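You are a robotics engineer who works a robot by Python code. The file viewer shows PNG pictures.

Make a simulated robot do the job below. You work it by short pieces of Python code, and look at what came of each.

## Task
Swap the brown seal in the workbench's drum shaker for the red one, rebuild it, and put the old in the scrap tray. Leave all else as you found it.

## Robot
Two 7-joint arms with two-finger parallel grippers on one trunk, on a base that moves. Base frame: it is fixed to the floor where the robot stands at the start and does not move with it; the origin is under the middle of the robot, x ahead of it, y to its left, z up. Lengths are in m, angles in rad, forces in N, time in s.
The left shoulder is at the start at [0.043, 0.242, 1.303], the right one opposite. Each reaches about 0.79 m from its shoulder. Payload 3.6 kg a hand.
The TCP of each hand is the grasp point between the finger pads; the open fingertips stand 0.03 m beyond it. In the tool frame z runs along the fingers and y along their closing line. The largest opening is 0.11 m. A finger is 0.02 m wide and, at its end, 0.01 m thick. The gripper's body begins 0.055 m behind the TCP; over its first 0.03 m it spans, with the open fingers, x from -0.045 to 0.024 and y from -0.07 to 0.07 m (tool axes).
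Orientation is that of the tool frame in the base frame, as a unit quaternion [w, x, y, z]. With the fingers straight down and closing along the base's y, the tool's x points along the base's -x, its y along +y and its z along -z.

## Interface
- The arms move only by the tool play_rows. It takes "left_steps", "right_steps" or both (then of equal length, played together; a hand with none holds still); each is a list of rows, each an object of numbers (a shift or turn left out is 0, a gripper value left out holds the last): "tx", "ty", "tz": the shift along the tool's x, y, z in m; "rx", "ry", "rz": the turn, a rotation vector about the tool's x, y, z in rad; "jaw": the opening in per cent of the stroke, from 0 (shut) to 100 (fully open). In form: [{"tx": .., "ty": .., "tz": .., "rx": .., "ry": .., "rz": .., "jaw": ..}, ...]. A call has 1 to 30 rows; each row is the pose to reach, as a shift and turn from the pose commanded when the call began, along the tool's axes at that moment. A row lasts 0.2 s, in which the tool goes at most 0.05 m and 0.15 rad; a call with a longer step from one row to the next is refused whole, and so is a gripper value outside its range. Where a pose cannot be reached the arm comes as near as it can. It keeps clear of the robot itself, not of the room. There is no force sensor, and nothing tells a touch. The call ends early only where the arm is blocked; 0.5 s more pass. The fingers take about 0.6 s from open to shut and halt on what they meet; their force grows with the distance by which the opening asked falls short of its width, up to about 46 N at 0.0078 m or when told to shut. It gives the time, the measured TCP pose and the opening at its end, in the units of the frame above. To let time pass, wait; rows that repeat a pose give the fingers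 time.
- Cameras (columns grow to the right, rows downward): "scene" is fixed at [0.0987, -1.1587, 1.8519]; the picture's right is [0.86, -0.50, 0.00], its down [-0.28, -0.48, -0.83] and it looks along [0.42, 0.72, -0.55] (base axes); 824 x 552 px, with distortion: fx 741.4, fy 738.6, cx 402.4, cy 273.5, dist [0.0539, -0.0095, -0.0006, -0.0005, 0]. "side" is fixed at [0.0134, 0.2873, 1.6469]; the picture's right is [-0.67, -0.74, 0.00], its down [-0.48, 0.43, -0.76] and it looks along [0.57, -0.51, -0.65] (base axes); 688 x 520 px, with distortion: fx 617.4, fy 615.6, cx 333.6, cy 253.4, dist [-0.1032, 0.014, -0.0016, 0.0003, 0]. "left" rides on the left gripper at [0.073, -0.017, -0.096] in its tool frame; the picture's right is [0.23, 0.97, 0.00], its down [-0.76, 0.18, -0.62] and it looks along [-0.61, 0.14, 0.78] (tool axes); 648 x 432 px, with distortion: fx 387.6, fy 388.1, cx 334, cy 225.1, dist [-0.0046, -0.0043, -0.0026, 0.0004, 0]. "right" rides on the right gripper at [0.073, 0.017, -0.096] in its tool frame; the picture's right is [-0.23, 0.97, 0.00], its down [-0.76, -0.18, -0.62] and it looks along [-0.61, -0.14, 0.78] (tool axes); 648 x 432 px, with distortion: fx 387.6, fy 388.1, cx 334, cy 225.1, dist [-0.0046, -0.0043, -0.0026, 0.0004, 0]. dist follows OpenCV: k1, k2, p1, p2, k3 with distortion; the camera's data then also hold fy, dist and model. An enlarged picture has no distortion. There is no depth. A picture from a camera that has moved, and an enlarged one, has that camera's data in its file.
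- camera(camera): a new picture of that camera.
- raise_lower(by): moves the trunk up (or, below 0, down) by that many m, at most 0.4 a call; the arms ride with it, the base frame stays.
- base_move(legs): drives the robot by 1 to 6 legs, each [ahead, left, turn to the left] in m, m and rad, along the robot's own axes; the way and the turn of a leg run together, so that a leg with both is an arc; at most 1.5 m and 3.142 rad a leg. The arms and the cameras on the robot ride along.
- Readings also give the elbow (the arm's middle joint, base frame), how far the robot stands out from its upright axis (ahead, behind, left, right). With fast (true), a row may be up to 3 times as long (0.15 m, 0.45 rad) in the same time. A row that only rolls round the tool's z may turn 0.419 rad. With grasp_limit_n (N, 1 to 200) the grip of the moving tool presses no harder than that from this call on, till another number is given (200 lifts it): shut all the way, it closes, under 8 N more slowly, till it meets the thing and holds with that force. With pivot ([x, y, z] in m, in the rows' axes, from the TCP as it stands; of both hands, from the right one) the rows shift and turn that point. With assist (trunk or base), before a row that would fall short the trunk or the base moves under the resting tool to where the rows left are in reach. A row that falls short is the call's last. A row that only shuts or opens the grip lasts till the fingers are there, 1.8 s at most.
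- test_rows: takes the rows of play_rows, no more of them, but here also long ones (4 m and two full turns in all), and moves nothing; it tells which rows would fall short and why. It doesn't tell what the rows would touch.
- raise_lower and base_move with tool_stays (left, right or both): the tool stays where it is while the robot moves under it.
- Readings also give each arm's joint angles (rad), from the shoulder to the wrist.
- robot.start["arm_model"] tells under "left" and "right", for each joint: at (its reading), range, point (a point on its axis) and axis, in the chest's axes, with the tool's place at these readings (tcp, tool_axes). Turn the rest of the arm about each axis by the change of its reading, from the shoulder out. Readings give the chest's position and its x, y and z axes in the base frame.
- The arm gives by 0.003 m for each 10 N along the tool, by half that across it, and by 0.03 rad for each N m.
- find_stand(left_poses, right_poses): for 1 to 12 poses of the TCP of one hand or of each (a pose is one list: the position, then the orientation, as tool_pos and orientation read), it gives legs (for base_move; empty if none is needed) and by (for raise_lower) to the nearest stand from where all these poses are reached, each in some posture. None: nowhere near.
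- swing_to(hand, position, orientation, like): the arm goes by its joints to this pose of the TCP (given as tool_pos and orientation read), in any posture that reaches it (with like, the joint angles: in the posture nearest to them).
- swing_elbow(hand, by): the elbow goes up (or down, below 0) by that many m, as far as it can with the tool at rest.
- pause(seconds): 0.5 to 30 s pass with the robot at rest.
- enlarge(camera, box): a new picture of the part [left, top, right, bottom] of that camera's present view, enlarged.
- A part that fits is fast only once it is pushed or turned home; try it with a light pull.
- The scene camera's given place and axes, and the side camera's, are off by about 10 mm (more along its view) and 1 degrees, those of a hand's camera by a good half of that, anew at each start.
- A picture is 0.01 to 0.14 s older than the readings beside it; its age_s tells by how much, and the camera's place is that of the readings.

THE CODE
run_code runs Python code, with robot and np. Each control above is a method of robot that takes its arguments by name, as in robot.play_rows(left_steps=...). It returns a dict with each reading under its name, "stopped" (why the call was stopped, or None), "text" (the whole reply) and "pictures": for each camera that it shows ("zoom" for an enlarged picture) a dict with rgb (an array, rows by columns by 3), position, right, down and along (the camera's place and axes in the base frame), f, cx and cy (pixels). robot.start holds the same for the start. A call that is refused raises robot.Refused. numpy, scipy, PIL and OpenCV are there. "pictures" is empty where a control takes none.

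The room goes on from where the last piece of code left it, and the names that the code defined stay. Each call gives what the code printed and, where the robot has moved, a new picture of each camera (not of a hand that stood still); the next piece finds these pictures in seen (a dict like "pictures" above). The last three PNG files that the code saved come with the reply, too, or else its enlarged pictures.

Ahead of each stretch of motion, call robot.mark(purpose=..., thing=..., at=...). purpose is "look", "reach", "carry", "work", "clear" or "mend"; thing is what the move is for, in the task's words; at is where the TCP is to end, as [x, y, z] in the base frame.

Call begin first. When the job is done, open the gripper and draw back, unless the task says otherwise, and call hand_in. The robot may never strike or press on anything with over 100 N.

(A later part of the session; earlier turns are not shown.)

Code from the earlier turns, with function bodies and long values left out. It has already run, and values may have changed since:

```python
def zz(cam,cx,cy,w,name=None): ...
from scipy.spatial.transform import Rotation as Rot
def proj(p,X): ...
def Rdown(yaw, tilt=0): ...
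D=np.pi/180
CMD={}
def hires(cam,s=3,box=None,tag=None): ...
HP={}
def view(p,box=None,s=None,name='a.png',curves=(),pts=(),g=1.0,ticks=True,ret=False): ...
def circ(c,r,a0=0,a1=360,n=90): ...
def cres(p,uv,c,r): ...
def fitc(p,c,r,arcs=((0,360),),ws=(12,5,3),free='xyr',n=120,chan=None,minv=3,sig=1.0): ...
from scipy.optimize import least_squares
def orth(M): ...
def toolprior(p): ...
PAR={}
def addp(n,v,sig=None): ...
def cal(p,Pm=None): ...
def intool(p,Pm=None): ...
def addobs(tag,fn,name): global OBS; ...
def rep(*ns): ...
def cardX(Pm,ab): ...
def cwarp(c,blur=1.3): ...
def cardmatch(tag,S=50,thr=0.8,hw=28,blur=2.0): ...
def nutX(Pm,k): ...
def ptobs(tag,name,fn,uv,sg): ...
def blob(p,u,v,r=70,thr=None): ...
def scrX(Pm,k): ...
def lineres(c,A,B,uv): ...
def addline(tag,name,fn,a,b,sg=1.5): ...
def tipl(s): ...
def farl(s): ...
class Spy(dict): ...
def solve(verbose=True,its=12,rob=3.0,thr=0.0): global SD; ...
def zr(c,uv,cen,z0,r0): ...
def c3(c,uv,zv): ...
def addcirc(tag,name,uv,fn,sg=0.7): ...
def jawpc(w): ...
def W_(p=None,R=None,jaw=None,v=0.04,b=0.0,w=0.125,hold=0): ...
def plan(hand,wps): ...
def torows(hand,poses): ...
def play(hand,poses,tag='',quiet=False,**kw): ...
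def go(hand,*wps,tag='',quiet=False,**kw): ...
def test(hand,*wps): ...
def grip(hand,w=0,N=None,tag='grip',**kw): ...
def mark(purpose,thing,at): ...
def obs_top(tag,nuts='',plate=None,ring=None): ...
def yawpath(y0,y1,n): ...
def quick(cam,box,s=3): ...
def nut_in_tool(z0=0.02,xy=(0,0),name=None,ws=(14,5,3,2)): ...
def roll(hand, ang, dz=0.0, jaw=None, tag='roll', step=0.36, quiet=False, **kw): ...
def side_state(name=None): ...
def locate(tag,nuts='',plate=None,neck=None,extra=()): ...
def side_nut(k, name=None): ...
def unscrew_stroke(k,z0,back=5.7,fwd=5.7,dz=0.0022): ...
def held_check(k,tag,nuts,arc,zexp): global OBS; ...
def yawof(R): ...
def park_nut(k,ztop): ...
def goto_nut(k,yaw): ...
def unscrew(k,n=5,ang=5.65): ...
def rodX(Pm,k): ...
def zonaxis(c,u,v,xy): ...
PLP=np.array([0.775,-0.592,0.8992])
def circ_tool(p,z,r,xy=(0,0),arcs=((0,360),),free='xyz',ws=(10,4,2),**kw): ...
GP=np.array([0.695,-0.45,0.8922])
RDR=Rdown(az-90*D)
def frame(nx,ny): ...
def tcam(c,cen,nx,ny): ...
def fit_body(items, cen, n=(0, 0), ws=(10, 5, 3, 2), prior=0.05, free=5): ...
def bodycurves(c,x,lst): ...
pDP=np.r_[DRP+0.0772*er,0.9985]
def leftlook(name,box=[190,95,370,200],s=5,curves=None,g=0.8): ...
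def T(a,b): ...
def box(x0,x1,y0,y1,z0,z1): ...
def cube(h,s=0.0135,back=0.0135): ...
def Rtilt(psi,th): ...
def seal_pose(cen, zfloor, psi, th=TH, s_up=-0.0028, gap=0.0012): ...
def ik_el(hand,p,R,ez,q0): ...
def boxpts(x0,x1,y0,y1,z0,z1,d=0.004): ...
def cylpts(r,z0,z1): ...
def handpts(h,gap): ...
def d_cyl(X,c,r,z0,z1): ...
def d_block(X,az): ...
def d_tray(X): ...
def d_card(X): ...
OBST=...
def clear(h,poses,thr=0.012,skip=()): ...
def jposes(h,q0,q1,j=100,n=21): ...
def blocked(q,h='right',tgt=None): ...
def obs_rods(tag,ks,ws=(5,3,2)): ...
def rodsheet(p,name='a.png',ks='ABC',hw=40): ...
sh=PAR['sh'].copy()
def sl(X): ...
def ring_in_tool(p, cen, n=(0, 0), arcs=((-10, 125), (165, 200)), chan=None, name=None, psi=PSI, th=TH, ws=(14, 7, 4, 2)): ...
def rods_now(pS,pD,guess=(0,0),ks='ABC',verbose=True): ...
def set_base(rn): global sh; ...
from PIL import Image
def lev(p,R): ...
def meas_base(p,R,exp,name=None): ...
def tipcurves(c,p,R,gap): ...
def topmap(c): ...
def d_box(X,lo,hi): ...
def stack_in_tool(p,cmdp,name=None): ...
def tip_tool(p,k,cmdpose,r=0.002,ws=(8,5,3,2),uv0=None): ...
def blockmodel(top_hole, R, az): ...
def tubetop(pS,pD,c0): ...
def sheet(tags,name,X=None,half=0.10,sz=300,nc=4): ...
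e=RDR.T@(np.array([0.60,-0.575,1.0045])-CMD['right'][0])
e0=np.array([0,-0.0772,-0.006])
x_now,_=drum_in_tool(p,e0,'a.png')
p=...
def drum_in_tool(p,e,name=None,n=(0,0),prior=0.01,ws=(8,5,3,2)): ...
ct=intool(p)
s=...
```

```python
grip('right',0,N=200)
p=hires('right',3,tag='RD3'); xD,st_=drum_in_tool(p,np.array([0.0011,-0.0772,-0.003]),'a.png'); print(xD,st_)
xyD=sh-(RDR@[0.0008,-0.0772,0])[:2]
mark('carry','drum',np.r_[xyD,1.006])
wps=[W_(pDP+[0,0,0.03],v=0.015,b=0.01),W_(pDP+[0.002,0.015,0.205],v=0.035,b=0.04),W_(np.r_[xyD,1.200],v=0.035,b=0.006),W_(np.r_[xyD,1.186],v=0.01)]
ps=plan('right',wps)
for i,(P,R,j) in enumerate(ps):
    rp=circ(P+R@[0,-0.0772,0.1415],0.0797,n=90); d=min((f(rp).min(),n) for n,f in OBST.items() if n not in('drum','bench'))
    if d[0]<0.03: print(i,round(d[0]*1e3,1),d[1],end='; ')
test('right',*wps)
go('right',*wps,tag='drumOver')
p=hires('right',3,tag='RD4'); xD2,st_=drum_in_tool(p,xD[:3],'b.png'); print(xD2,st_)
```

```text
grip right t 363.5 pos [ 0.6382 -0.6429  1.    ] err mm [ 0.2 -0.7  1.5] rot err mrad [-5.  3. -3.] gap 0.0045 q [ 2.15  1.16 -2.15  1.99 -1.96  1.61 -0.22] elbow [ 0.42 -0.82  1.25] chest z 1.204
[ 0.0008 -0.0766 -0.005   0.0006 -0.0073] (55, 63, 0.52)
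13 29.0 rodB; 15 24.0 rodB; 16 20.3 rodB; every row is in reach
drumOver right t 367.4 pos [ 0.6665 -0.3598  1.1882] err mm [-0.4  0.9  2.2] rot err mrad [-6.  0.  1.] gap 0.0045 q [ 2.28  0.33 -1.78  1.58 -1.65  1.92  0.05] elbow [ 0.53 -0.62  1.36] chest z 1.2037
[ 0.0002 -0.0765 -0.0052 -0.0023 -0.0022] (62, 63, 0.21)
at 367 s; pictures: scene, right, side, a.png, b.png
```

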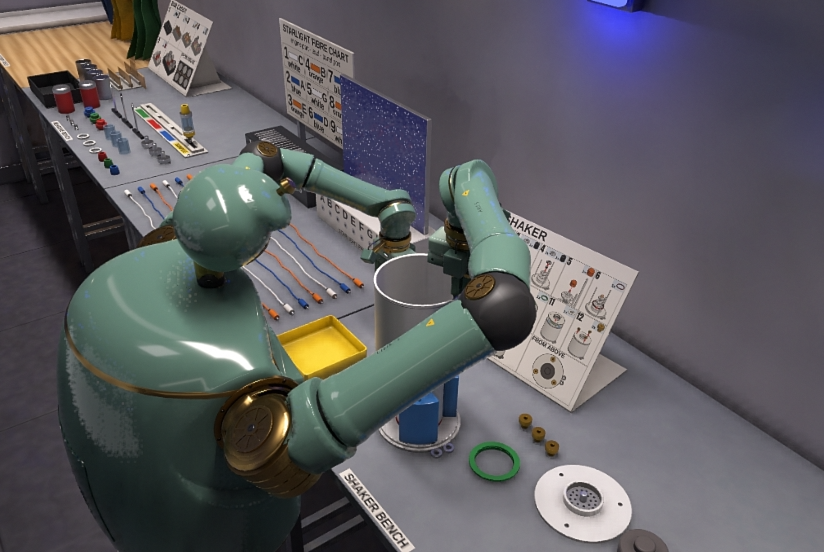

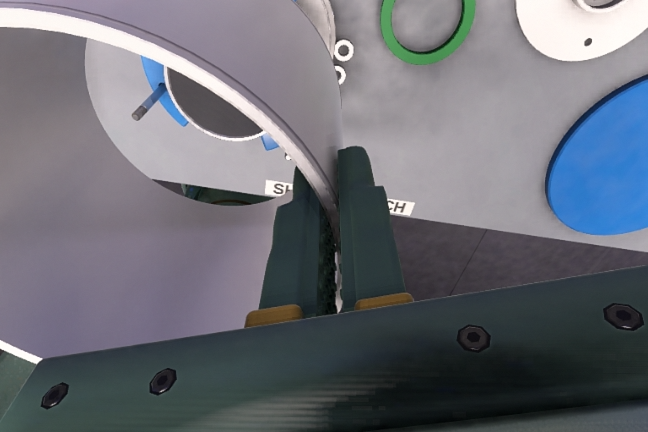

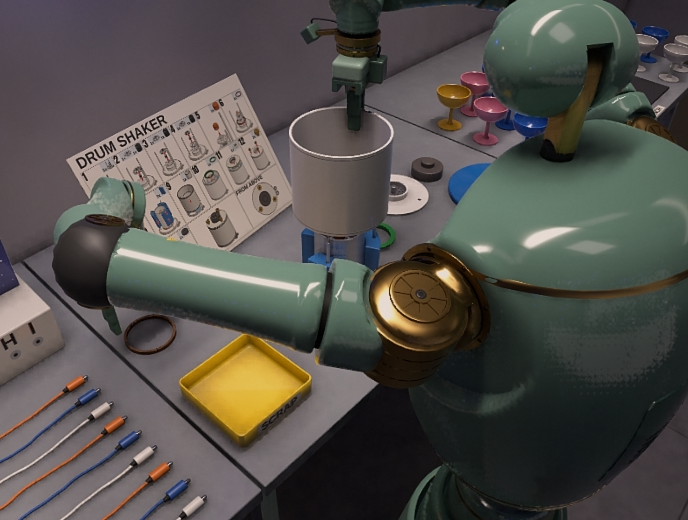

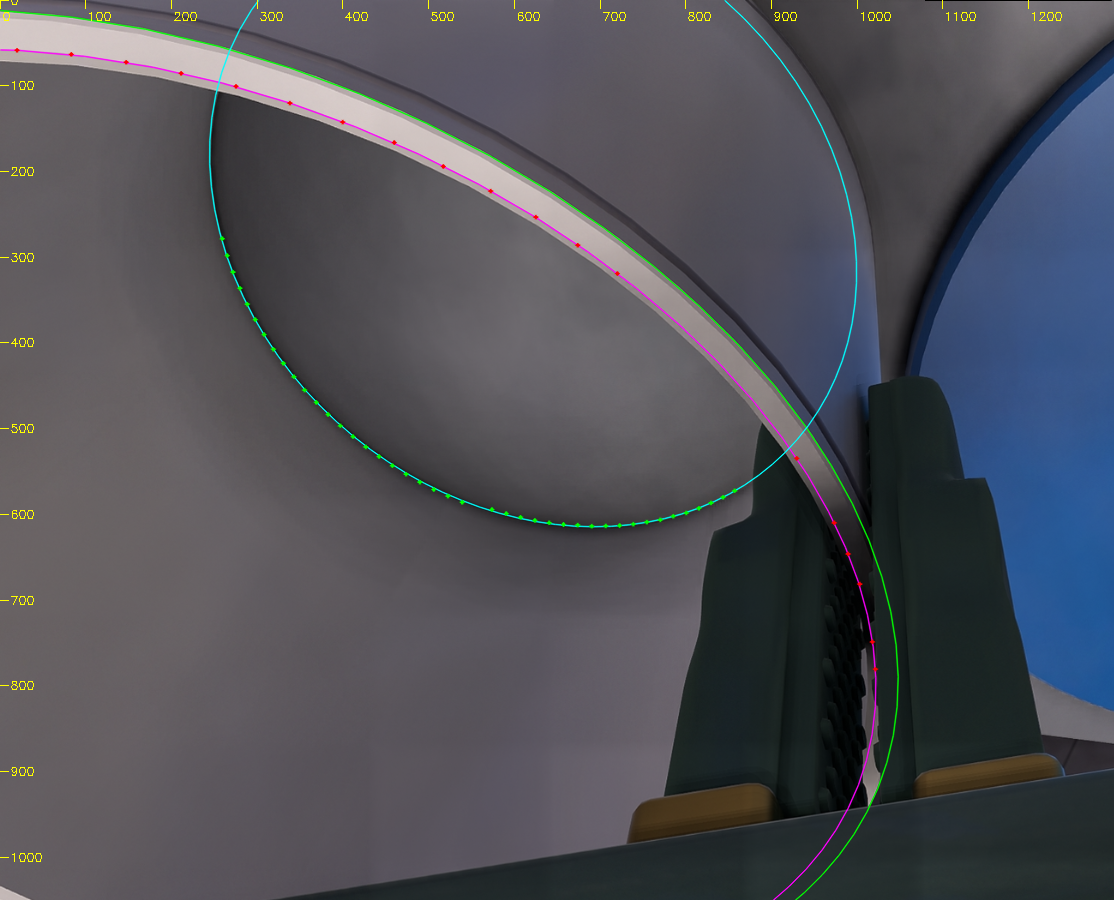

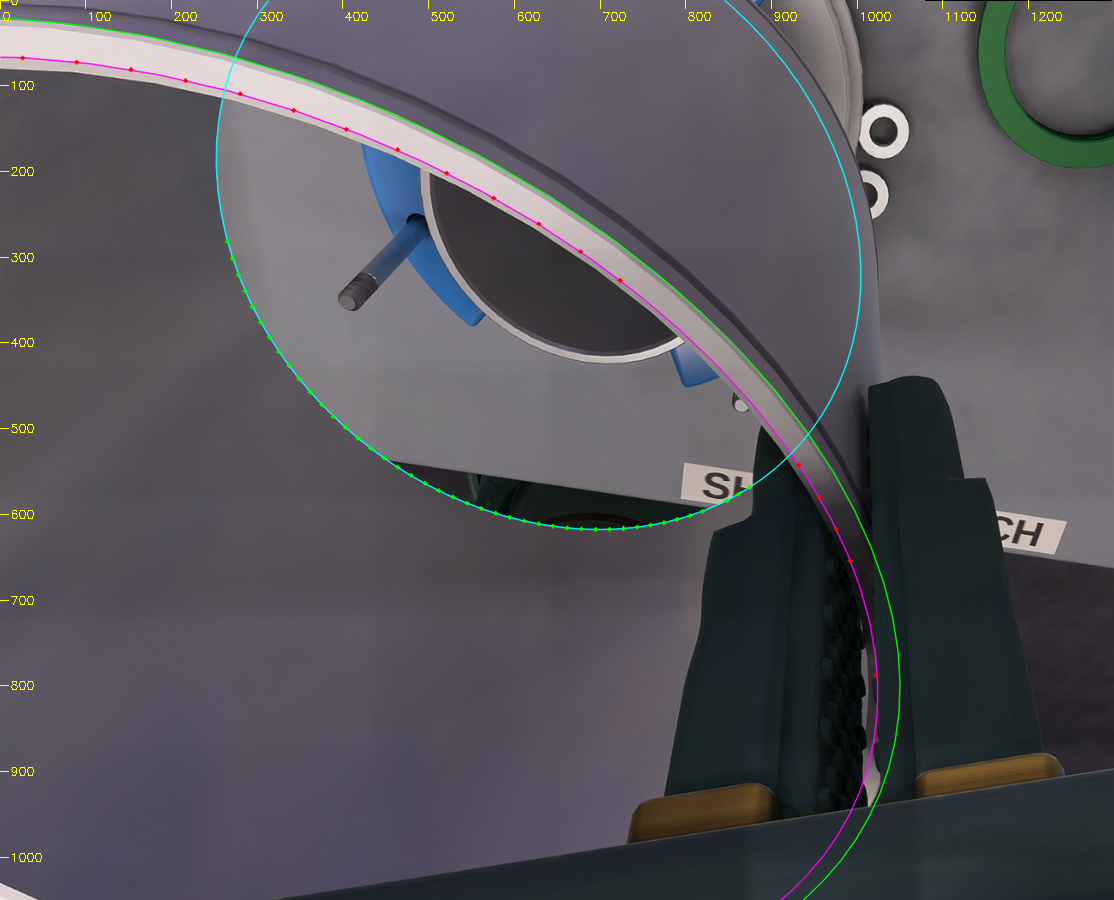

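```python
def drum_world(ztop,tag,arcsS_top=((30,200),),arcsS_bot=(),arcsD_top=((0,360),),arcsD_bot=((70,200),),c0=None,n=(0,0)):
    c0=sh if c0 is None else c0
    X=np.r_[c0,ztop-0.07]
    out=[]
    for cam in('scene','side'):
        c=cal(HP['S45' if cam=='scene' else 'D45']); uv=proj(c,X)[0]/2
        out.append(hires(cam,5,[int(uv[0]-62),int(uv[1]-72),int(uv[0]+62),int(uv[1]+72)],tag=tag+cam))
    pS,pD=out; cS,cD=cal(pS),cal(pD)
    its=[(c,dz,r,a) for c,dz,r,a in[(cS,0,0.0795,arcsS_top),(cS,-0.1445,0.0795,arcsS_bot),(cD,0,0.0795,arcsD_top),(cD,-0.1445,0.0795,arcsD_bot)] if a]
    x,E,st_=fit_body(its,np.r_[c0,ztop],n,ws=(9,5,3,2),prior=0.02)
    a=view(pS,s=1.2,ret=True,curves=bodycurves(cS,x,[(0,0.0795),(-0.1445,0.0795)]),pts=[e for e,i in zip(E,its) if i[0] is cS])
    b=view(pD,s=1.2,ret=True,curves=bodycurves(cD,x,[(0,0.0795),(-0.1445,0.0795)]),pts=[e for e,i in zip(E,its) if i[0] is cD])
    Image.fromarray(np.hstack([a,b])).save('a.png'); return x,st_
x,st_=drum_world(1.1925,'dr1',arcsD_top=((-130,-75),(-45,60),(60,230))); print(x,st_,(x[:2]-sh)*1e3)
```

```text
[ 0.6291 -0.2936  1.1904 -0.0029 -0.0065] (132, 153, 0.49) [-0.509  -0.5426]
at 367 s; pictures: a.png
```

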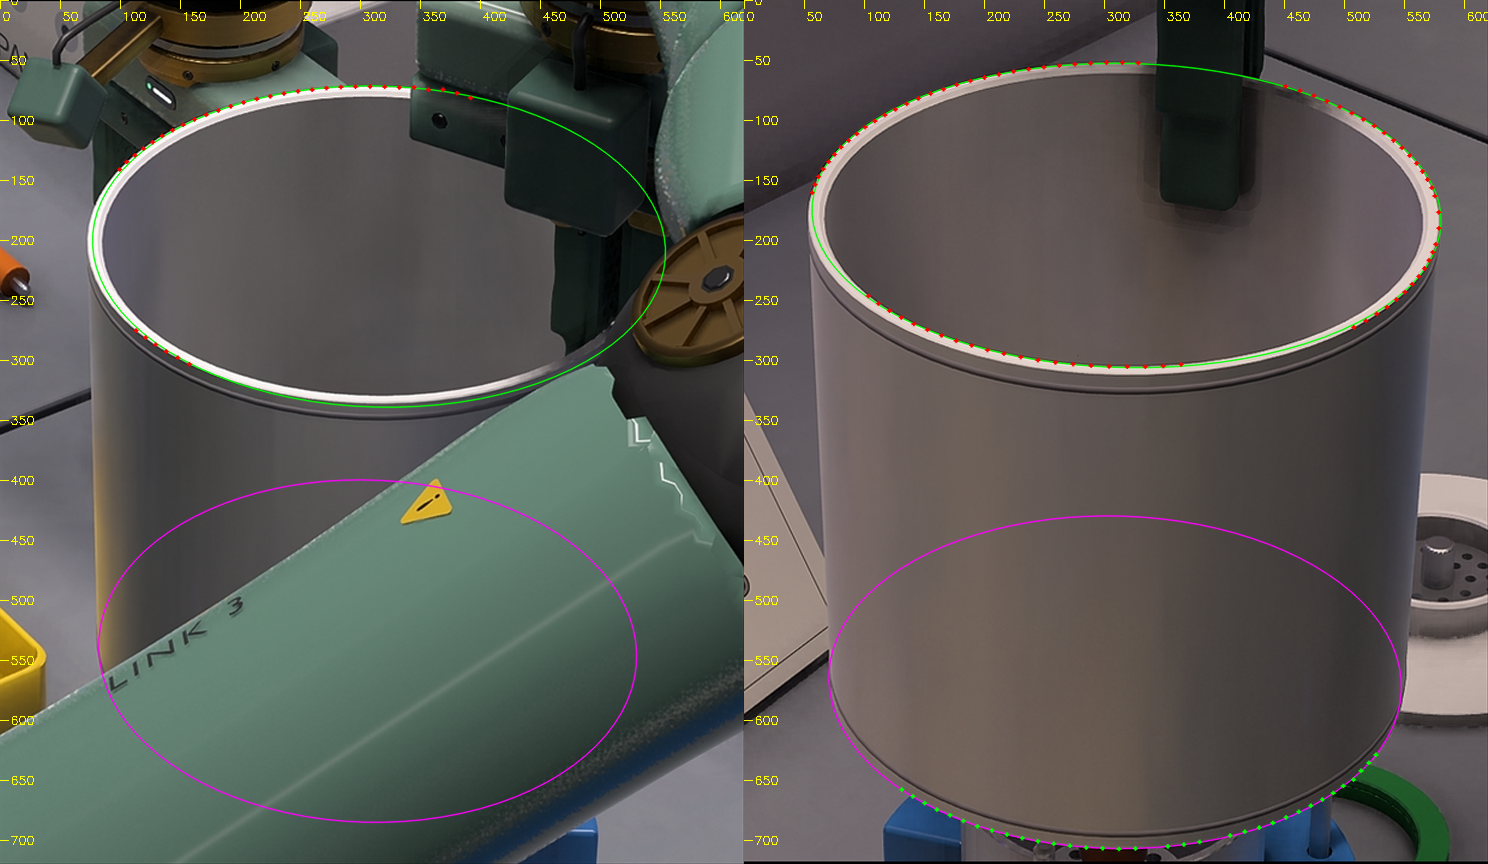

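```python
def drum_world(ztop,tag,S=dict(far=((55,150),),near=((165,265),),bot=()),Dd=dict(far=((-130,-78),(-42,45)),near=((65,210),),bot=((70,200),)),c0=None,n=(0,0),new=True,name='a.png'):
    c0=sh if c0 is None else c0
    X=np.r_[c0,ztop-0.07]
    for cam in('scene','side'):
        c=cal(HP['S45' if cam=='scene' else 'D45']); uv=proj(c,X)[0]/2
        if new: hires(cam,5,[int(uv[0]-62),int(uv[1]-72),int(uv[0]+62),int(uv[1]+72)],tag=tag+cam)
    pS,pD=HP[tag+'scene'],HP[tag+'side']; cS,cD=cal(pS),cal(pD)
    its=[(c,dz,r,A[k]) for c,A in((cS,S),(cD,Dd)) for k,dz,r in(('far',-0.0003,0.0797),('near',-0.0005,0.0757),('bot',-0.1442,0.0797)) if A[k]]
    x,E,st_=fit_body(its,np.r_[c0,ztop],n,ws=(5,4,3,2),prior=0.02)
    ims=[view(p,s=1.2,ret=True,curves=bodycurves(c,x,[(0,0.0797),(0,0.0757),(-0.1445,0.0797)]),pts=[e for e,i in zip(E,its) if i[0] is c]) for p,c in((pS,cS),(pD,cD))]
    Image.fromarray(np.hstack(ims)).save(name); return x,st_
x,st_=drum_world(1.191,'dr1',new=False,c0=sh+[-0.0008,0.0005]); print(x,st_,(x[:2]-sh)*1e3)
```

```text
[ 0.6285 -0.2922  1.1905 -0.0077  0.0067] (182, 194, 0.45) [-1.1499  0.8508]
at 367 s; pictures: a.png
```

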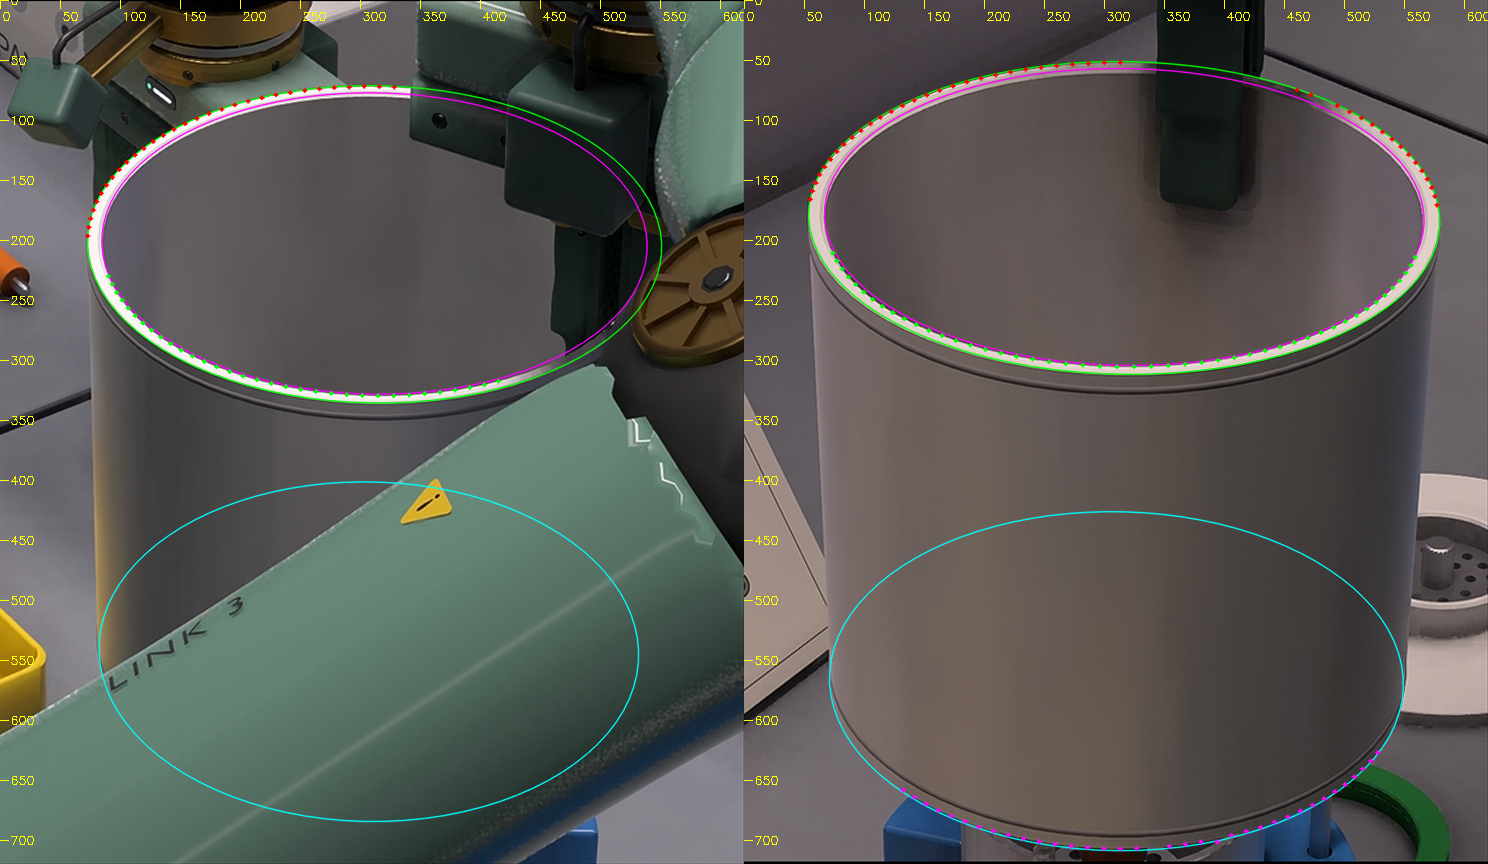

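```python
dR=Rot.from_rotvec([0.0055,0.0063,0]).as_matrix(); RDR2=dR@RDR
cb=np.r_[sh,1.046]; P0=CMD['right'][0]; P1=cb+dR@(P0-cb); print((P1-P0)*1e3)
xyD2=P1[:2]; dzD=P1[2]-P0[2]
go('right',W_(np.r_[xyD2,1.16],RDR2,v=0.02),W_(np.r_[xyD2,1.125],v=0.02),W_(np.r_[xyD2,1.021+dzD],v=0.016),tag='drumLow') if False else go('right',W_(np.r_[xyD2,1.16],RDR2,v=0.016,b=0.005),W_(np.r_[xyD2,1.021+dzD],v=0.016),tag='drumLow')
x,st_=drum_world(1.0255,'dr2',S=dict(far=(),near=(),bot=((-150,-45),)),Dd=dict(far=((-130,-78),(-42,45)),near=((65,210),),bot=())); print(x,st_,(x[:2]-sh)*1e3,'bottom',(x[:2]-0.1445*x[3:]-sh)*1e3)
p=hires('right',3,tag='RD5'); view(p,[0,0,1300,1050],name='b.png')
```

```text
[ 0.8801 -0.7683 -0.6117]
drumLow right t 370.2 pos [ 0.6674 -0.3623  1.0209] err mm [-0.4 -0.9  0.5] rot err mrad [2. 4. 1.] gap 0.0045 q [ 1.96  0.37 -1.86  1.75 -1.82  1.6   0.32] elbow [ 0.57 -0.63  1.27] chest z 1.2037
[ 0.629  -0.2937  1.0246  0.004  -0.0029] (119, 121, 0.33) [-0.6021 -0.6569] bottom [-1.1764 -0.2431]
at 370 s; pictures: scene, right, side, a.png, b.png
```

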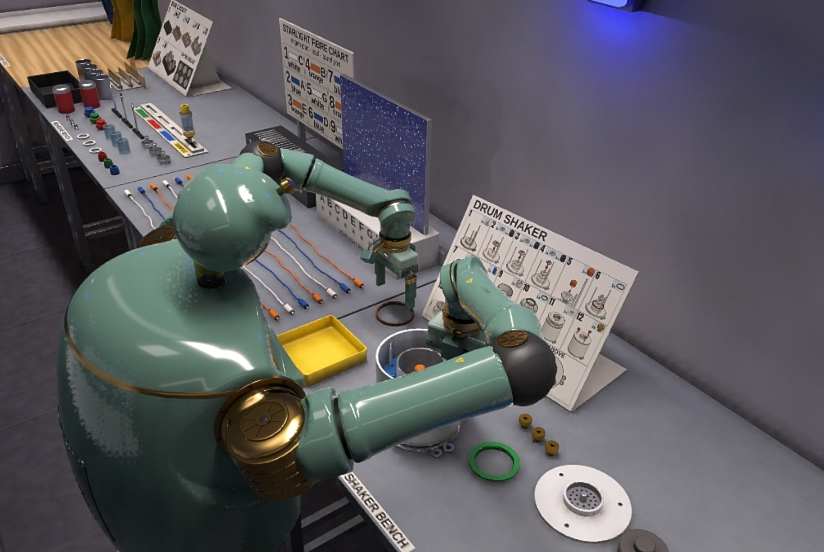

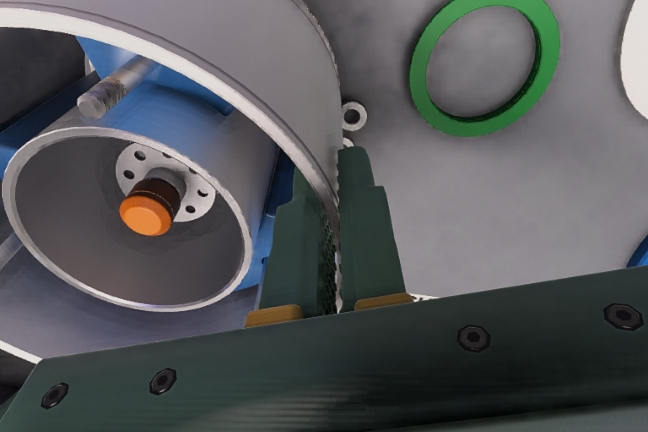

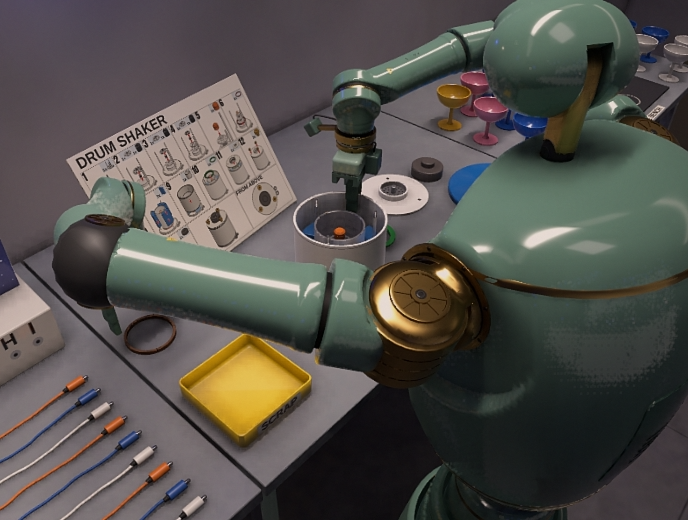

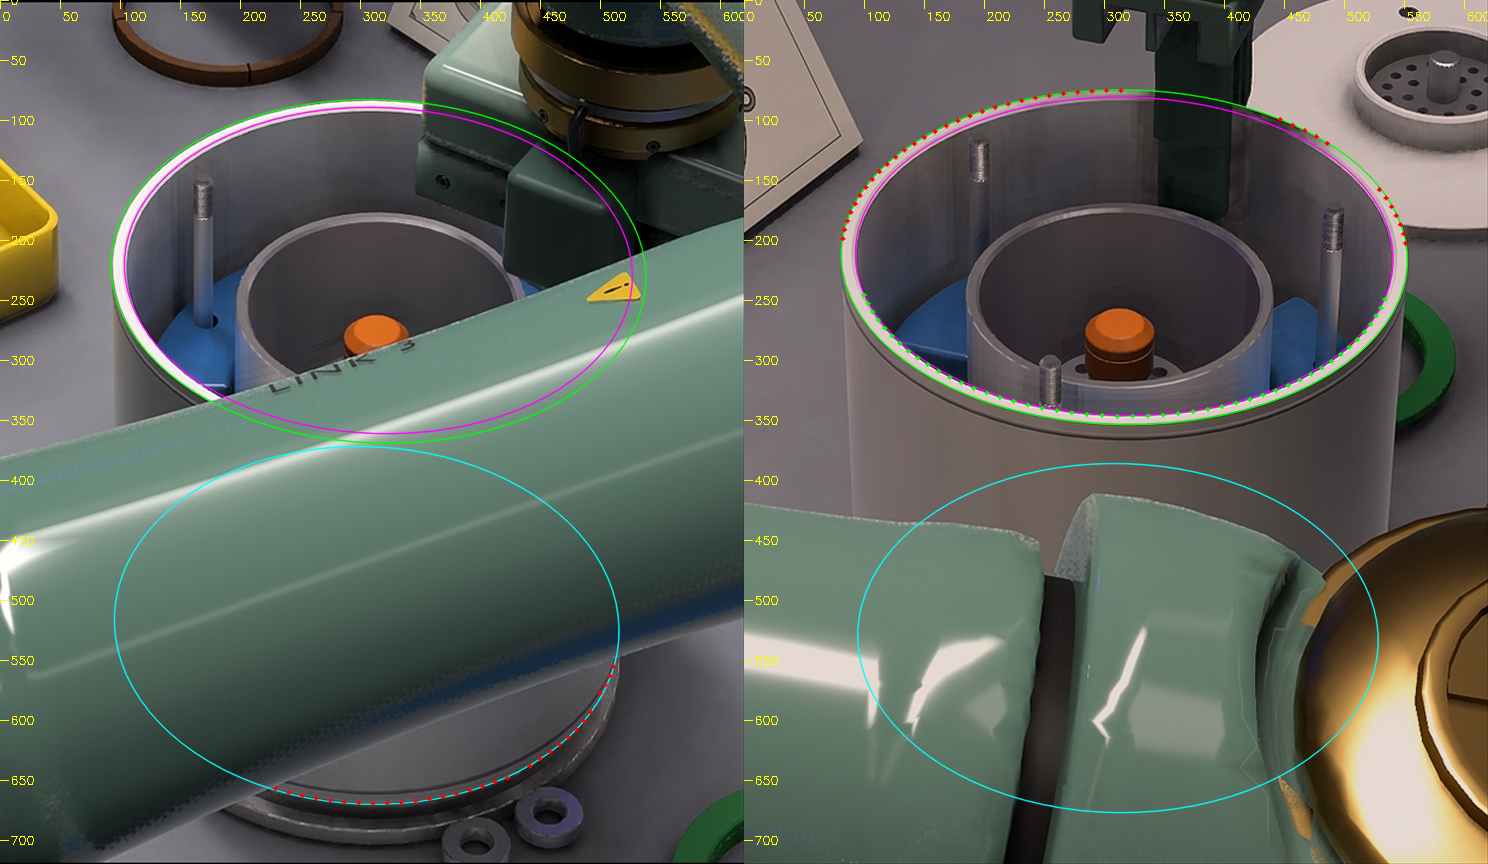

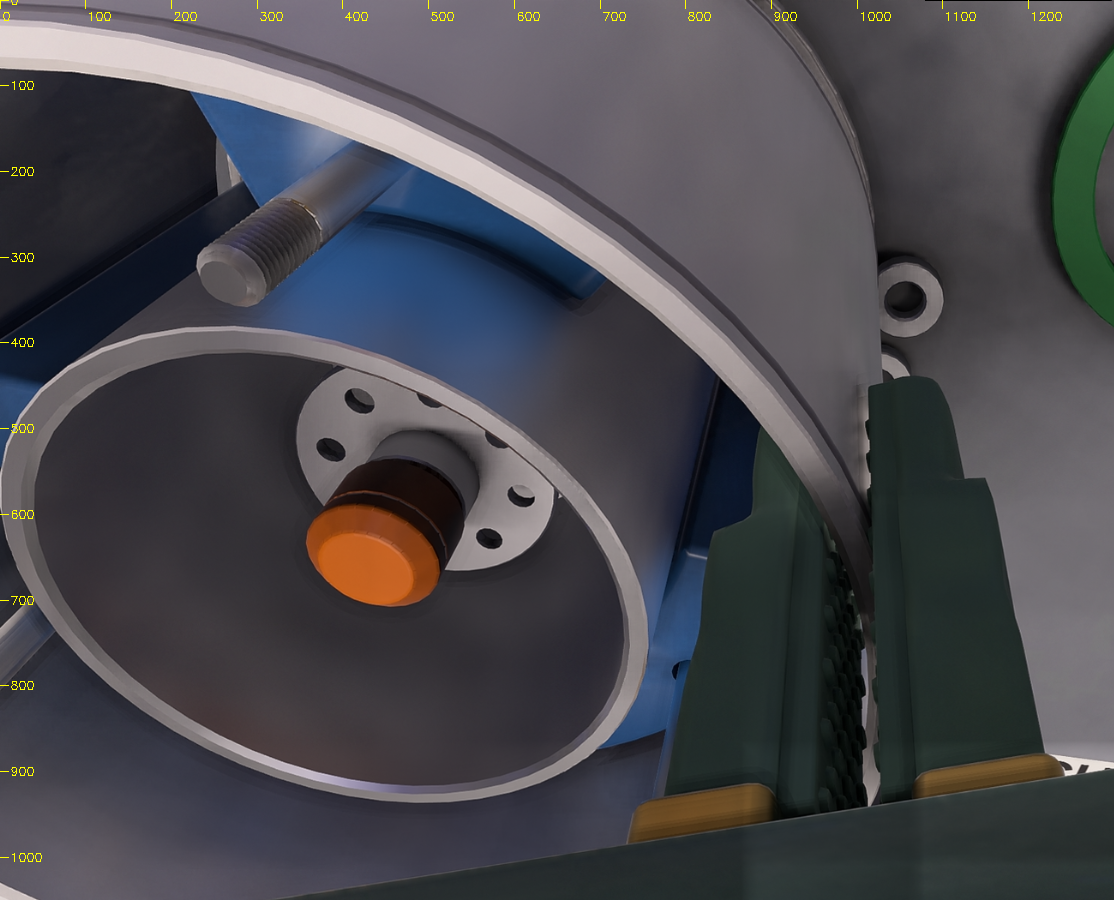

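```python
xyD3=xyD2+[0.0009,0.0004]
mark('work','drum',np.r_[xyD3,1.006])
go('right',W_(np.r_[xyD3,1.016],v=0.003,b=0.001),W_(np.r_[xyD3,1.0058],v=0.003),tag='drumSeat')
x,st_=drum_world(1.012,'dr3',S=dict(far=((90,160),),near=(),bot=()),Dd=dict(far=((-130,-78),(-42,45)),near=((65,210),),bot=())); print(x,st_,(x[:2]-sh)*1e3)
zz('scene',425,435,90,'b.png')
```

```text
drumSeat right t 371.9 pos [ 0.6703 -0.3617  1.008 ] err mm [ 1.6 -0.7  2.2] rot err mrad [5. 3. 3.] gap 0.0045 q [ 1.94  0.37 -1.87  1.74 -1.84  1.57  0.33] elbow [ 0.57 -0.63  1.26] chest z 1.2038
[ 0.6302 -0.2935  1.0116 -0.0181 -0.0186] (79, 94, 0.52) [ 0.6223 -0.4582]
at 372 s; pictures: scene, right, side, a.png, b.png
```

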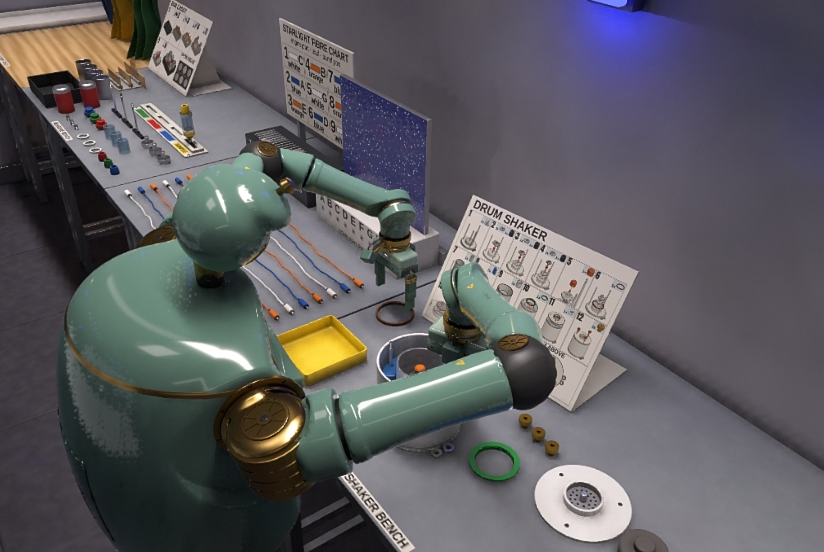

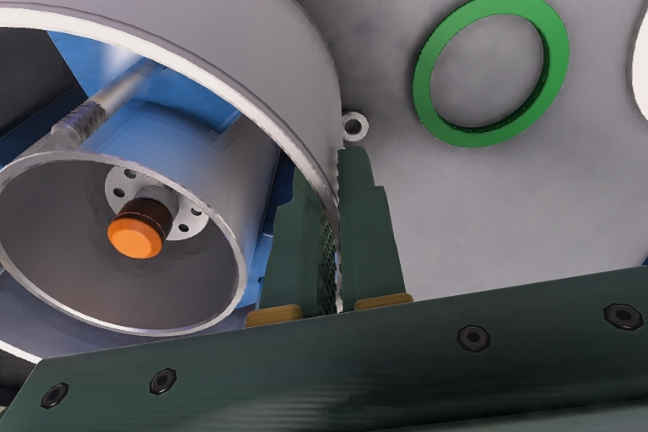

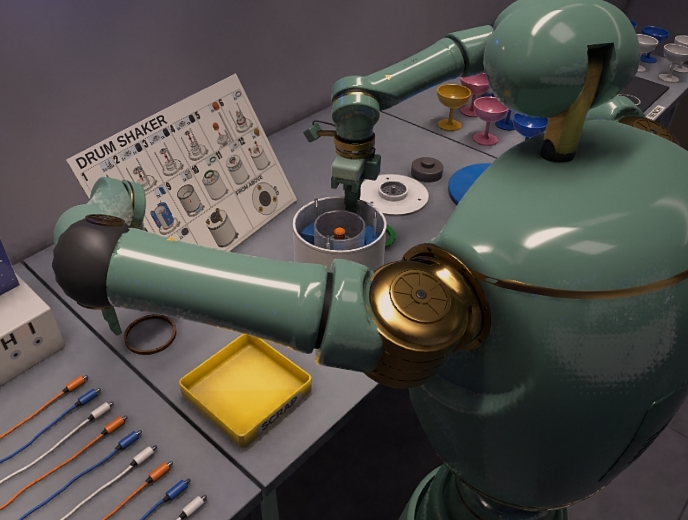

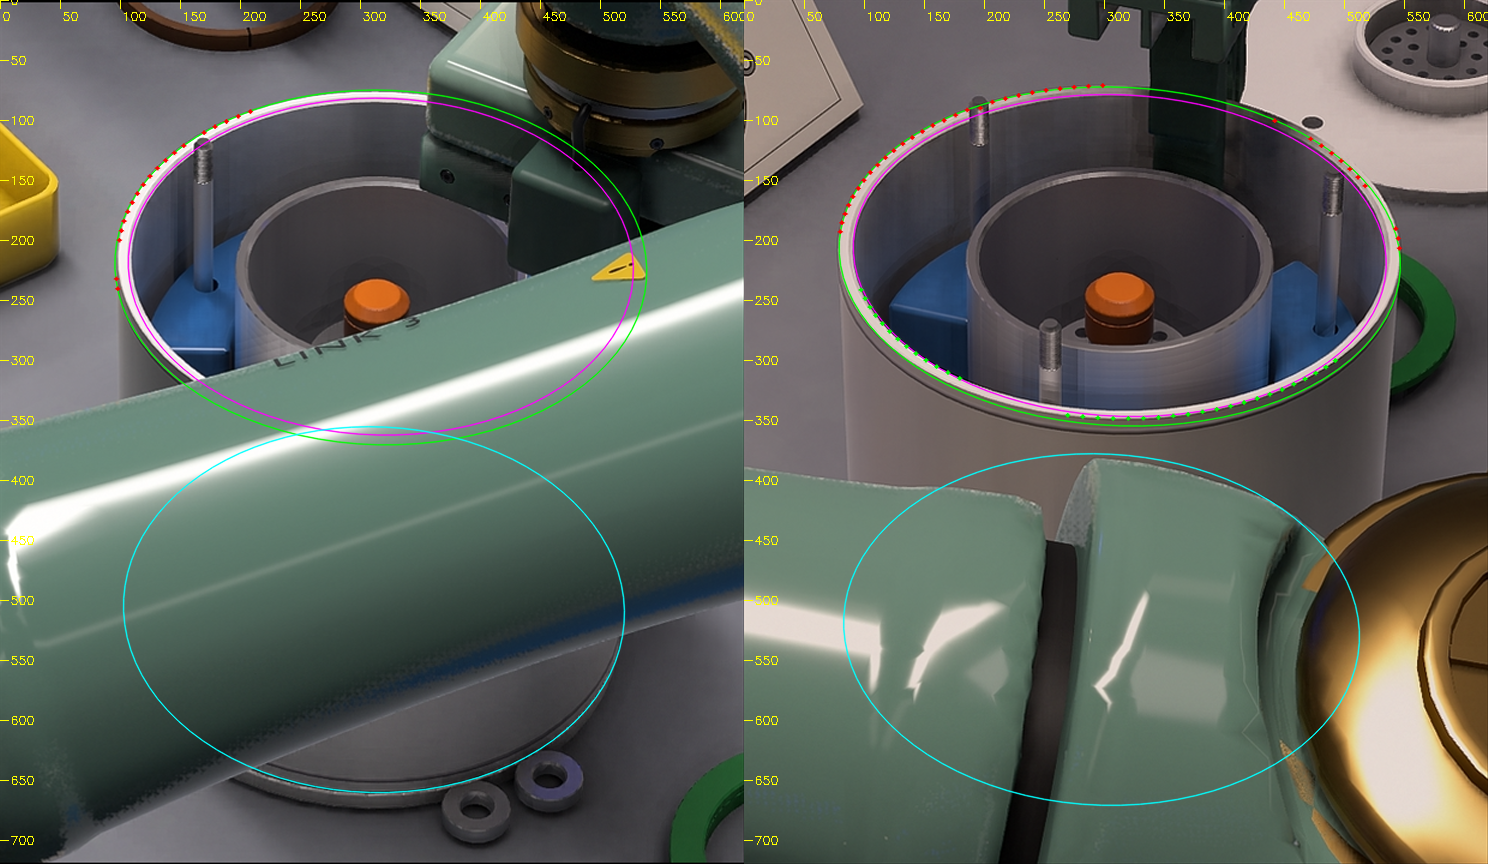

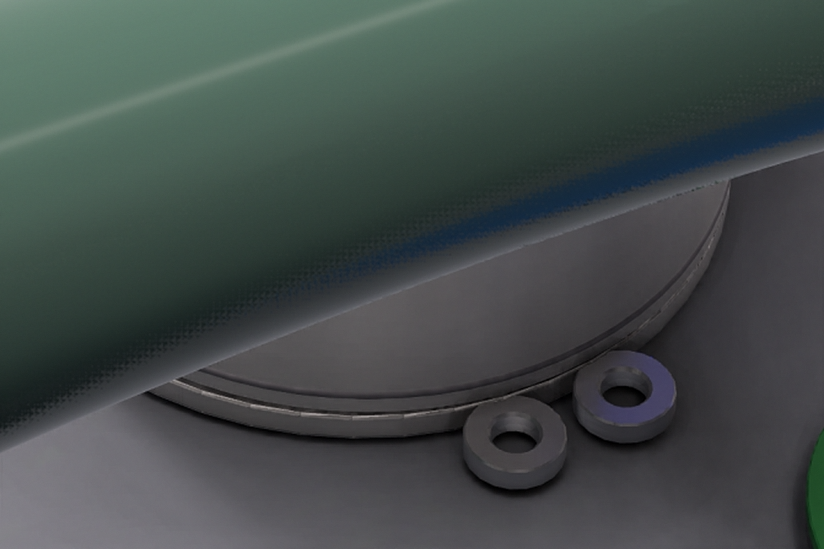

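```python
OBST['drum']=lambda X:d_cyl(X,sh,0.0797,0.86,1.011)
for i,k in enumerate('CBA'): OBST['nut'+k]=lambda X,y=-0.48+0.04*i:d_cyl(X,np.array([0.80,y]),0.0121,0.86,0.882)
OBST['plate']=lambda X:np.minimum(d_cyl(X,PLP[:2],0.0797,0.86,0.867),d_cyl(X,PLP[:2],0.033,0.86,0.885))
YG=PAR['bolt'][1]-120*D; RG=Rdown(YG)
mark('clear','drum',np.r_[xyD3,1.06])
grip('right',0.020)
wps=[W_(np.r_[xyD3,1.062],v=0.02,b=0.012),W_(np.r_[GP[:2]+[0.004,-0.006],1.05],RG,jawpc(0.06),v=0.035,b=0.03),W_(GP+[0,0,0.04],jaw=jawpc(0.104),v=0.035)]
ps=plan('right',wps+[W_(GP)]); clear('right',ps[4:],0.025)
mark('reach','green ring',GP)
go('right',*wps,tag='preGreen')
p=hires('right',3,tag='RG1'); ct=intool(p); e=RG.T@(np.r_[GP[:2],0.870]-CMD['right'][0])
xg,uv,st_=fitc(ct,e,0.0451,ws=(12,6,3,2),free='xy',arcs=((100,260),(-60,60))); print(xg,st_,e)
view(p,[400,0,1600,900],name='a.png',curves=[proj(ct,circ(xg[:3],0.0451))],pts=[uv])
x,st_=drum_world(1.0113,'dr4',S=dict(far=((60,150),),near=(),bot=()),Dd=dict(far=((-130,45),),near=((65,210),),bot=()),name='b.png',c0=sh+[0.0003,-0.0002]); print(x,st_,(x[:2]-sh)*1e3)
```

```text
grip right t 372.4 pos [ 0.6689 -0.361   1.0068] err mm [0.2 0.  1. ] rot err mrad [-0. -3.  1.] gap 0.0202 q [ 1.94  0.36 -1.87  1.74 -1.85  1.57  0.34] elbow [ 0.57 -0.62  1.26] chest z 1.2037
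{('tip', 'drum'): (np.float64(17.5), 0), ('tip', 'bench'): (np.float64(2.2), 8)}
preGreen right t 375.3 pos [ 0.6962 -0.4488  0.9305] err mm [ 1.2  1.2 -1.7] rot err mrad [-0.  4.  4.] gap 0.1045 q [ 1.83  0.55 -2.    1.72 -1.92  1.42 -0.32] elbow [ 0.55 -0.68  1.22] chest z 1.2038
[-0.0002 -0.0014  0.0622  0.0451] (68, 83, 0.42) [0.     0.     0.0622]
[ 0.6301 -0.2928  1.0119 -0.0016  0.0029] (136, 136, 0.26) [0.5075 0.3166]
at 375 s; pictures: scene, right, side, a.png, b.png
```

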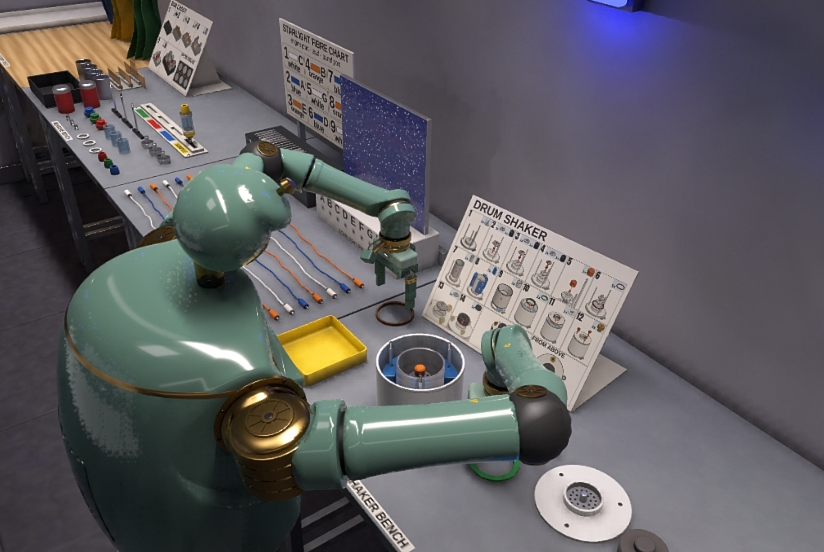

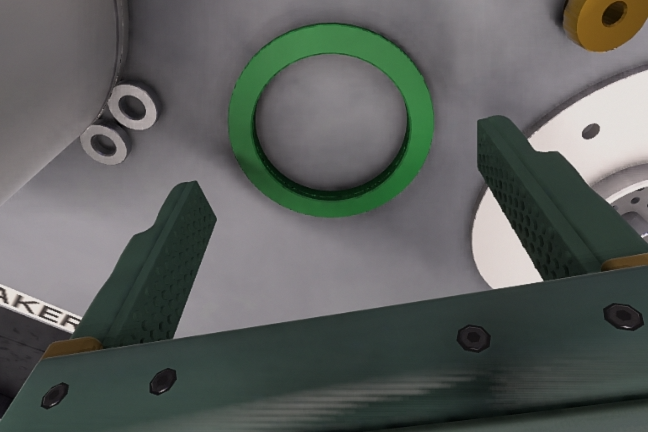

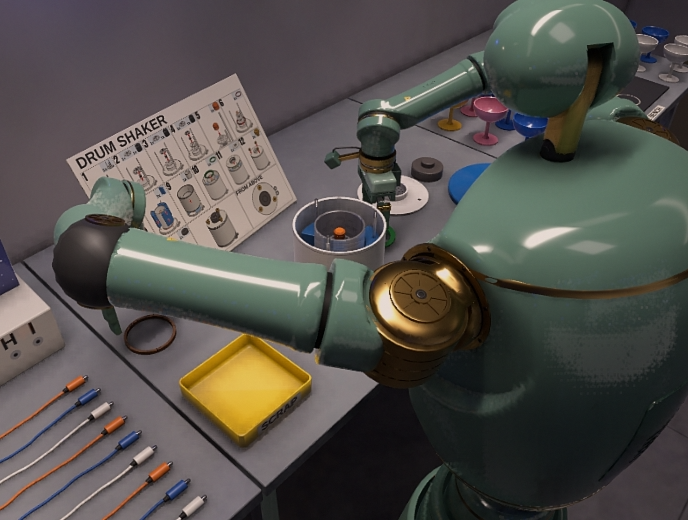

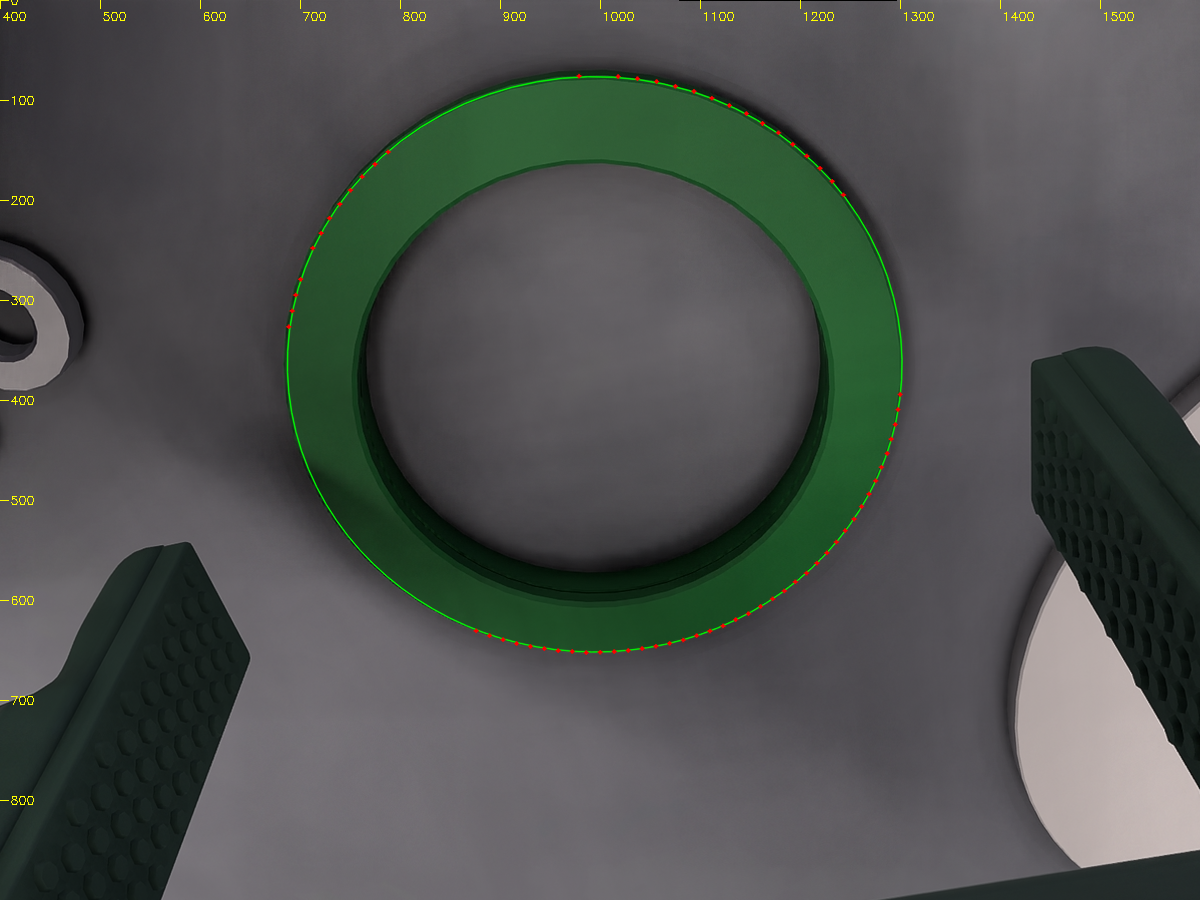

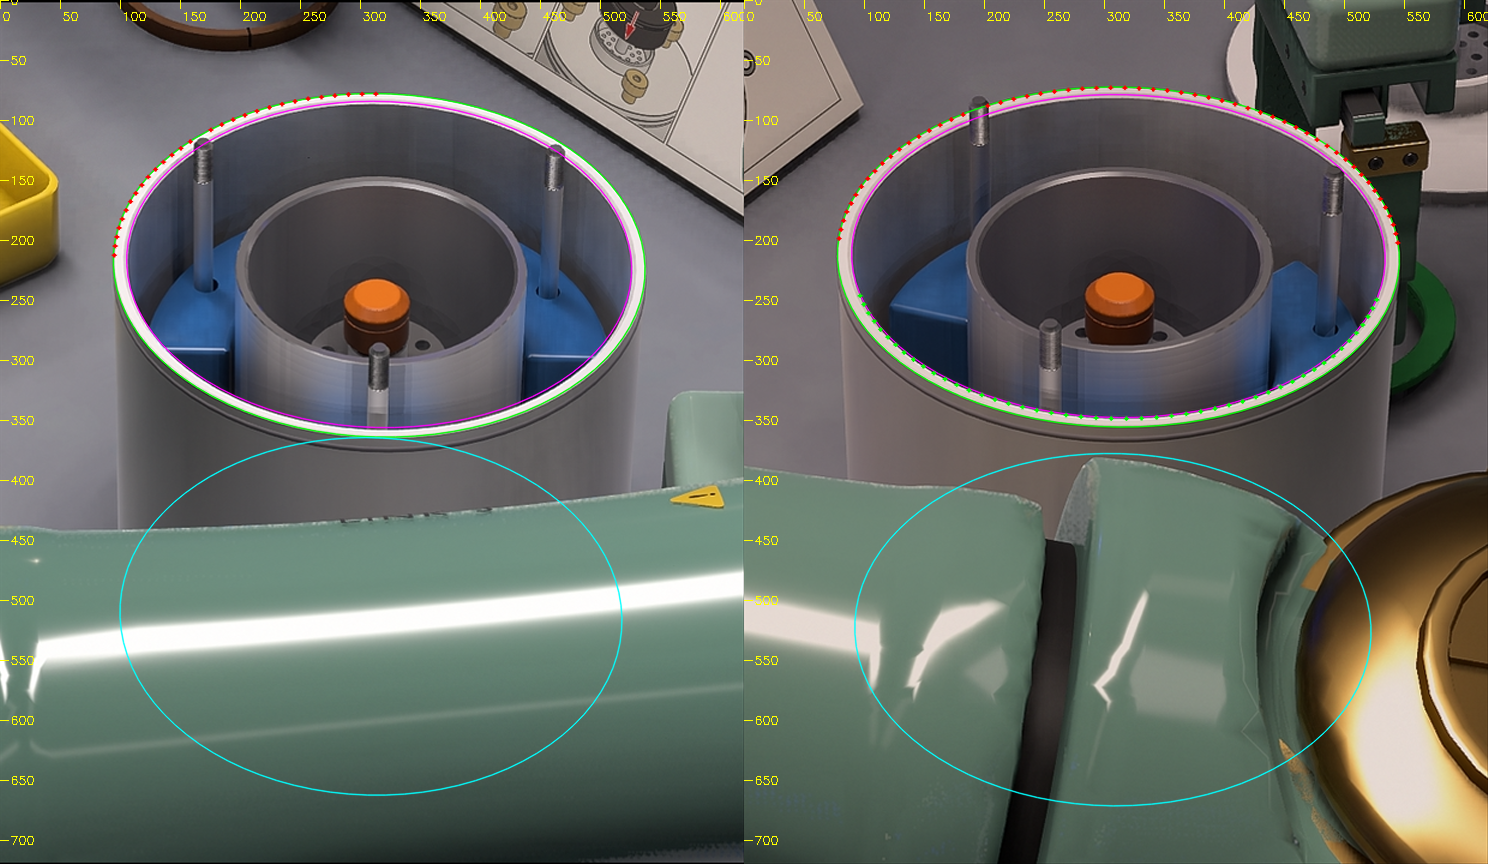

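```python
HP['oscene'],HP['oside']=HP['S5'],HP['D5']
print('original drum',drum_world(1.0113,'o',S=dict(far=((60,150),),near=(),bot=()),Dd=dict(far=((-130,45),),near=((65,210),),bot=()),name='c.png',c0=np.array([0.6287,-0.2919]),new=False))
G2=GP+RG@[-0.0002,-0.0012,0]+[0,0,0.002]
go('right',W_(G2,jaw=jawpc(0.098),v=0.012),tag='atGreen')
grip('right',0,N=20)
p=hires('right',3,tag='RG2'); ct=intool(p)
xg,uv,st_=fitc(ct,[0,0,0.024],0.0451,ws=(12,6,3,2),free='xyz',arcs=((115,245),(-65,65))); print(xg,st_)
view(p,[400,0,1600,1000],name='a.png',curves=[proj(ct,circ(xg[:3],0.0451))],pts=[uv])
ct18=intool(HP['R18']); print(fitc(ct18,[0,0,0.0222],0.0451,ws=(12,6,3,2),free='xyz',arcs=((115,245),(-65,65)))[::2])
```

```text
Traceback (most recent call last):
  File "code137", line 2, in <module>
    print('original drum',drum_world(1.0113,'o',S=dict(far=((60,150),),near=(),bot=()),Dd=dict(far=((-130,45),),near=((65,210),),bot=()),name='c.png',c0=np.array([0.6287,-0.2919]),new=False))
                          ~~~~~~~~~~^^^^^^^^^^^^^^^^^^^^^^^^^^^^^^^^^^^^^^^^^^^^^^^^^^^^^^^^^^^^^^^^^^^^^^^^^^^^^^^^^^^^^^^^^^^^^^^^^^^^^^^^^^^^^^^^^^^^^^^^^^^^^^^^^^^^^^^^^^^^^^^^^^^^^^^^^^
  File "code133", line 11, in drum_world
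    Image.fromarray(np.hstack(ims)).save(name); return x,st_
                    ~~~~~~~~~^^^^^
ValueError: all the input array dimensions except for the concatenation axis must match exactly, but along dimension 0, the array at index 0 has size 662 and the array at index 1 has size 619
at 375 s; pictures: none, as the robot has not moved
```

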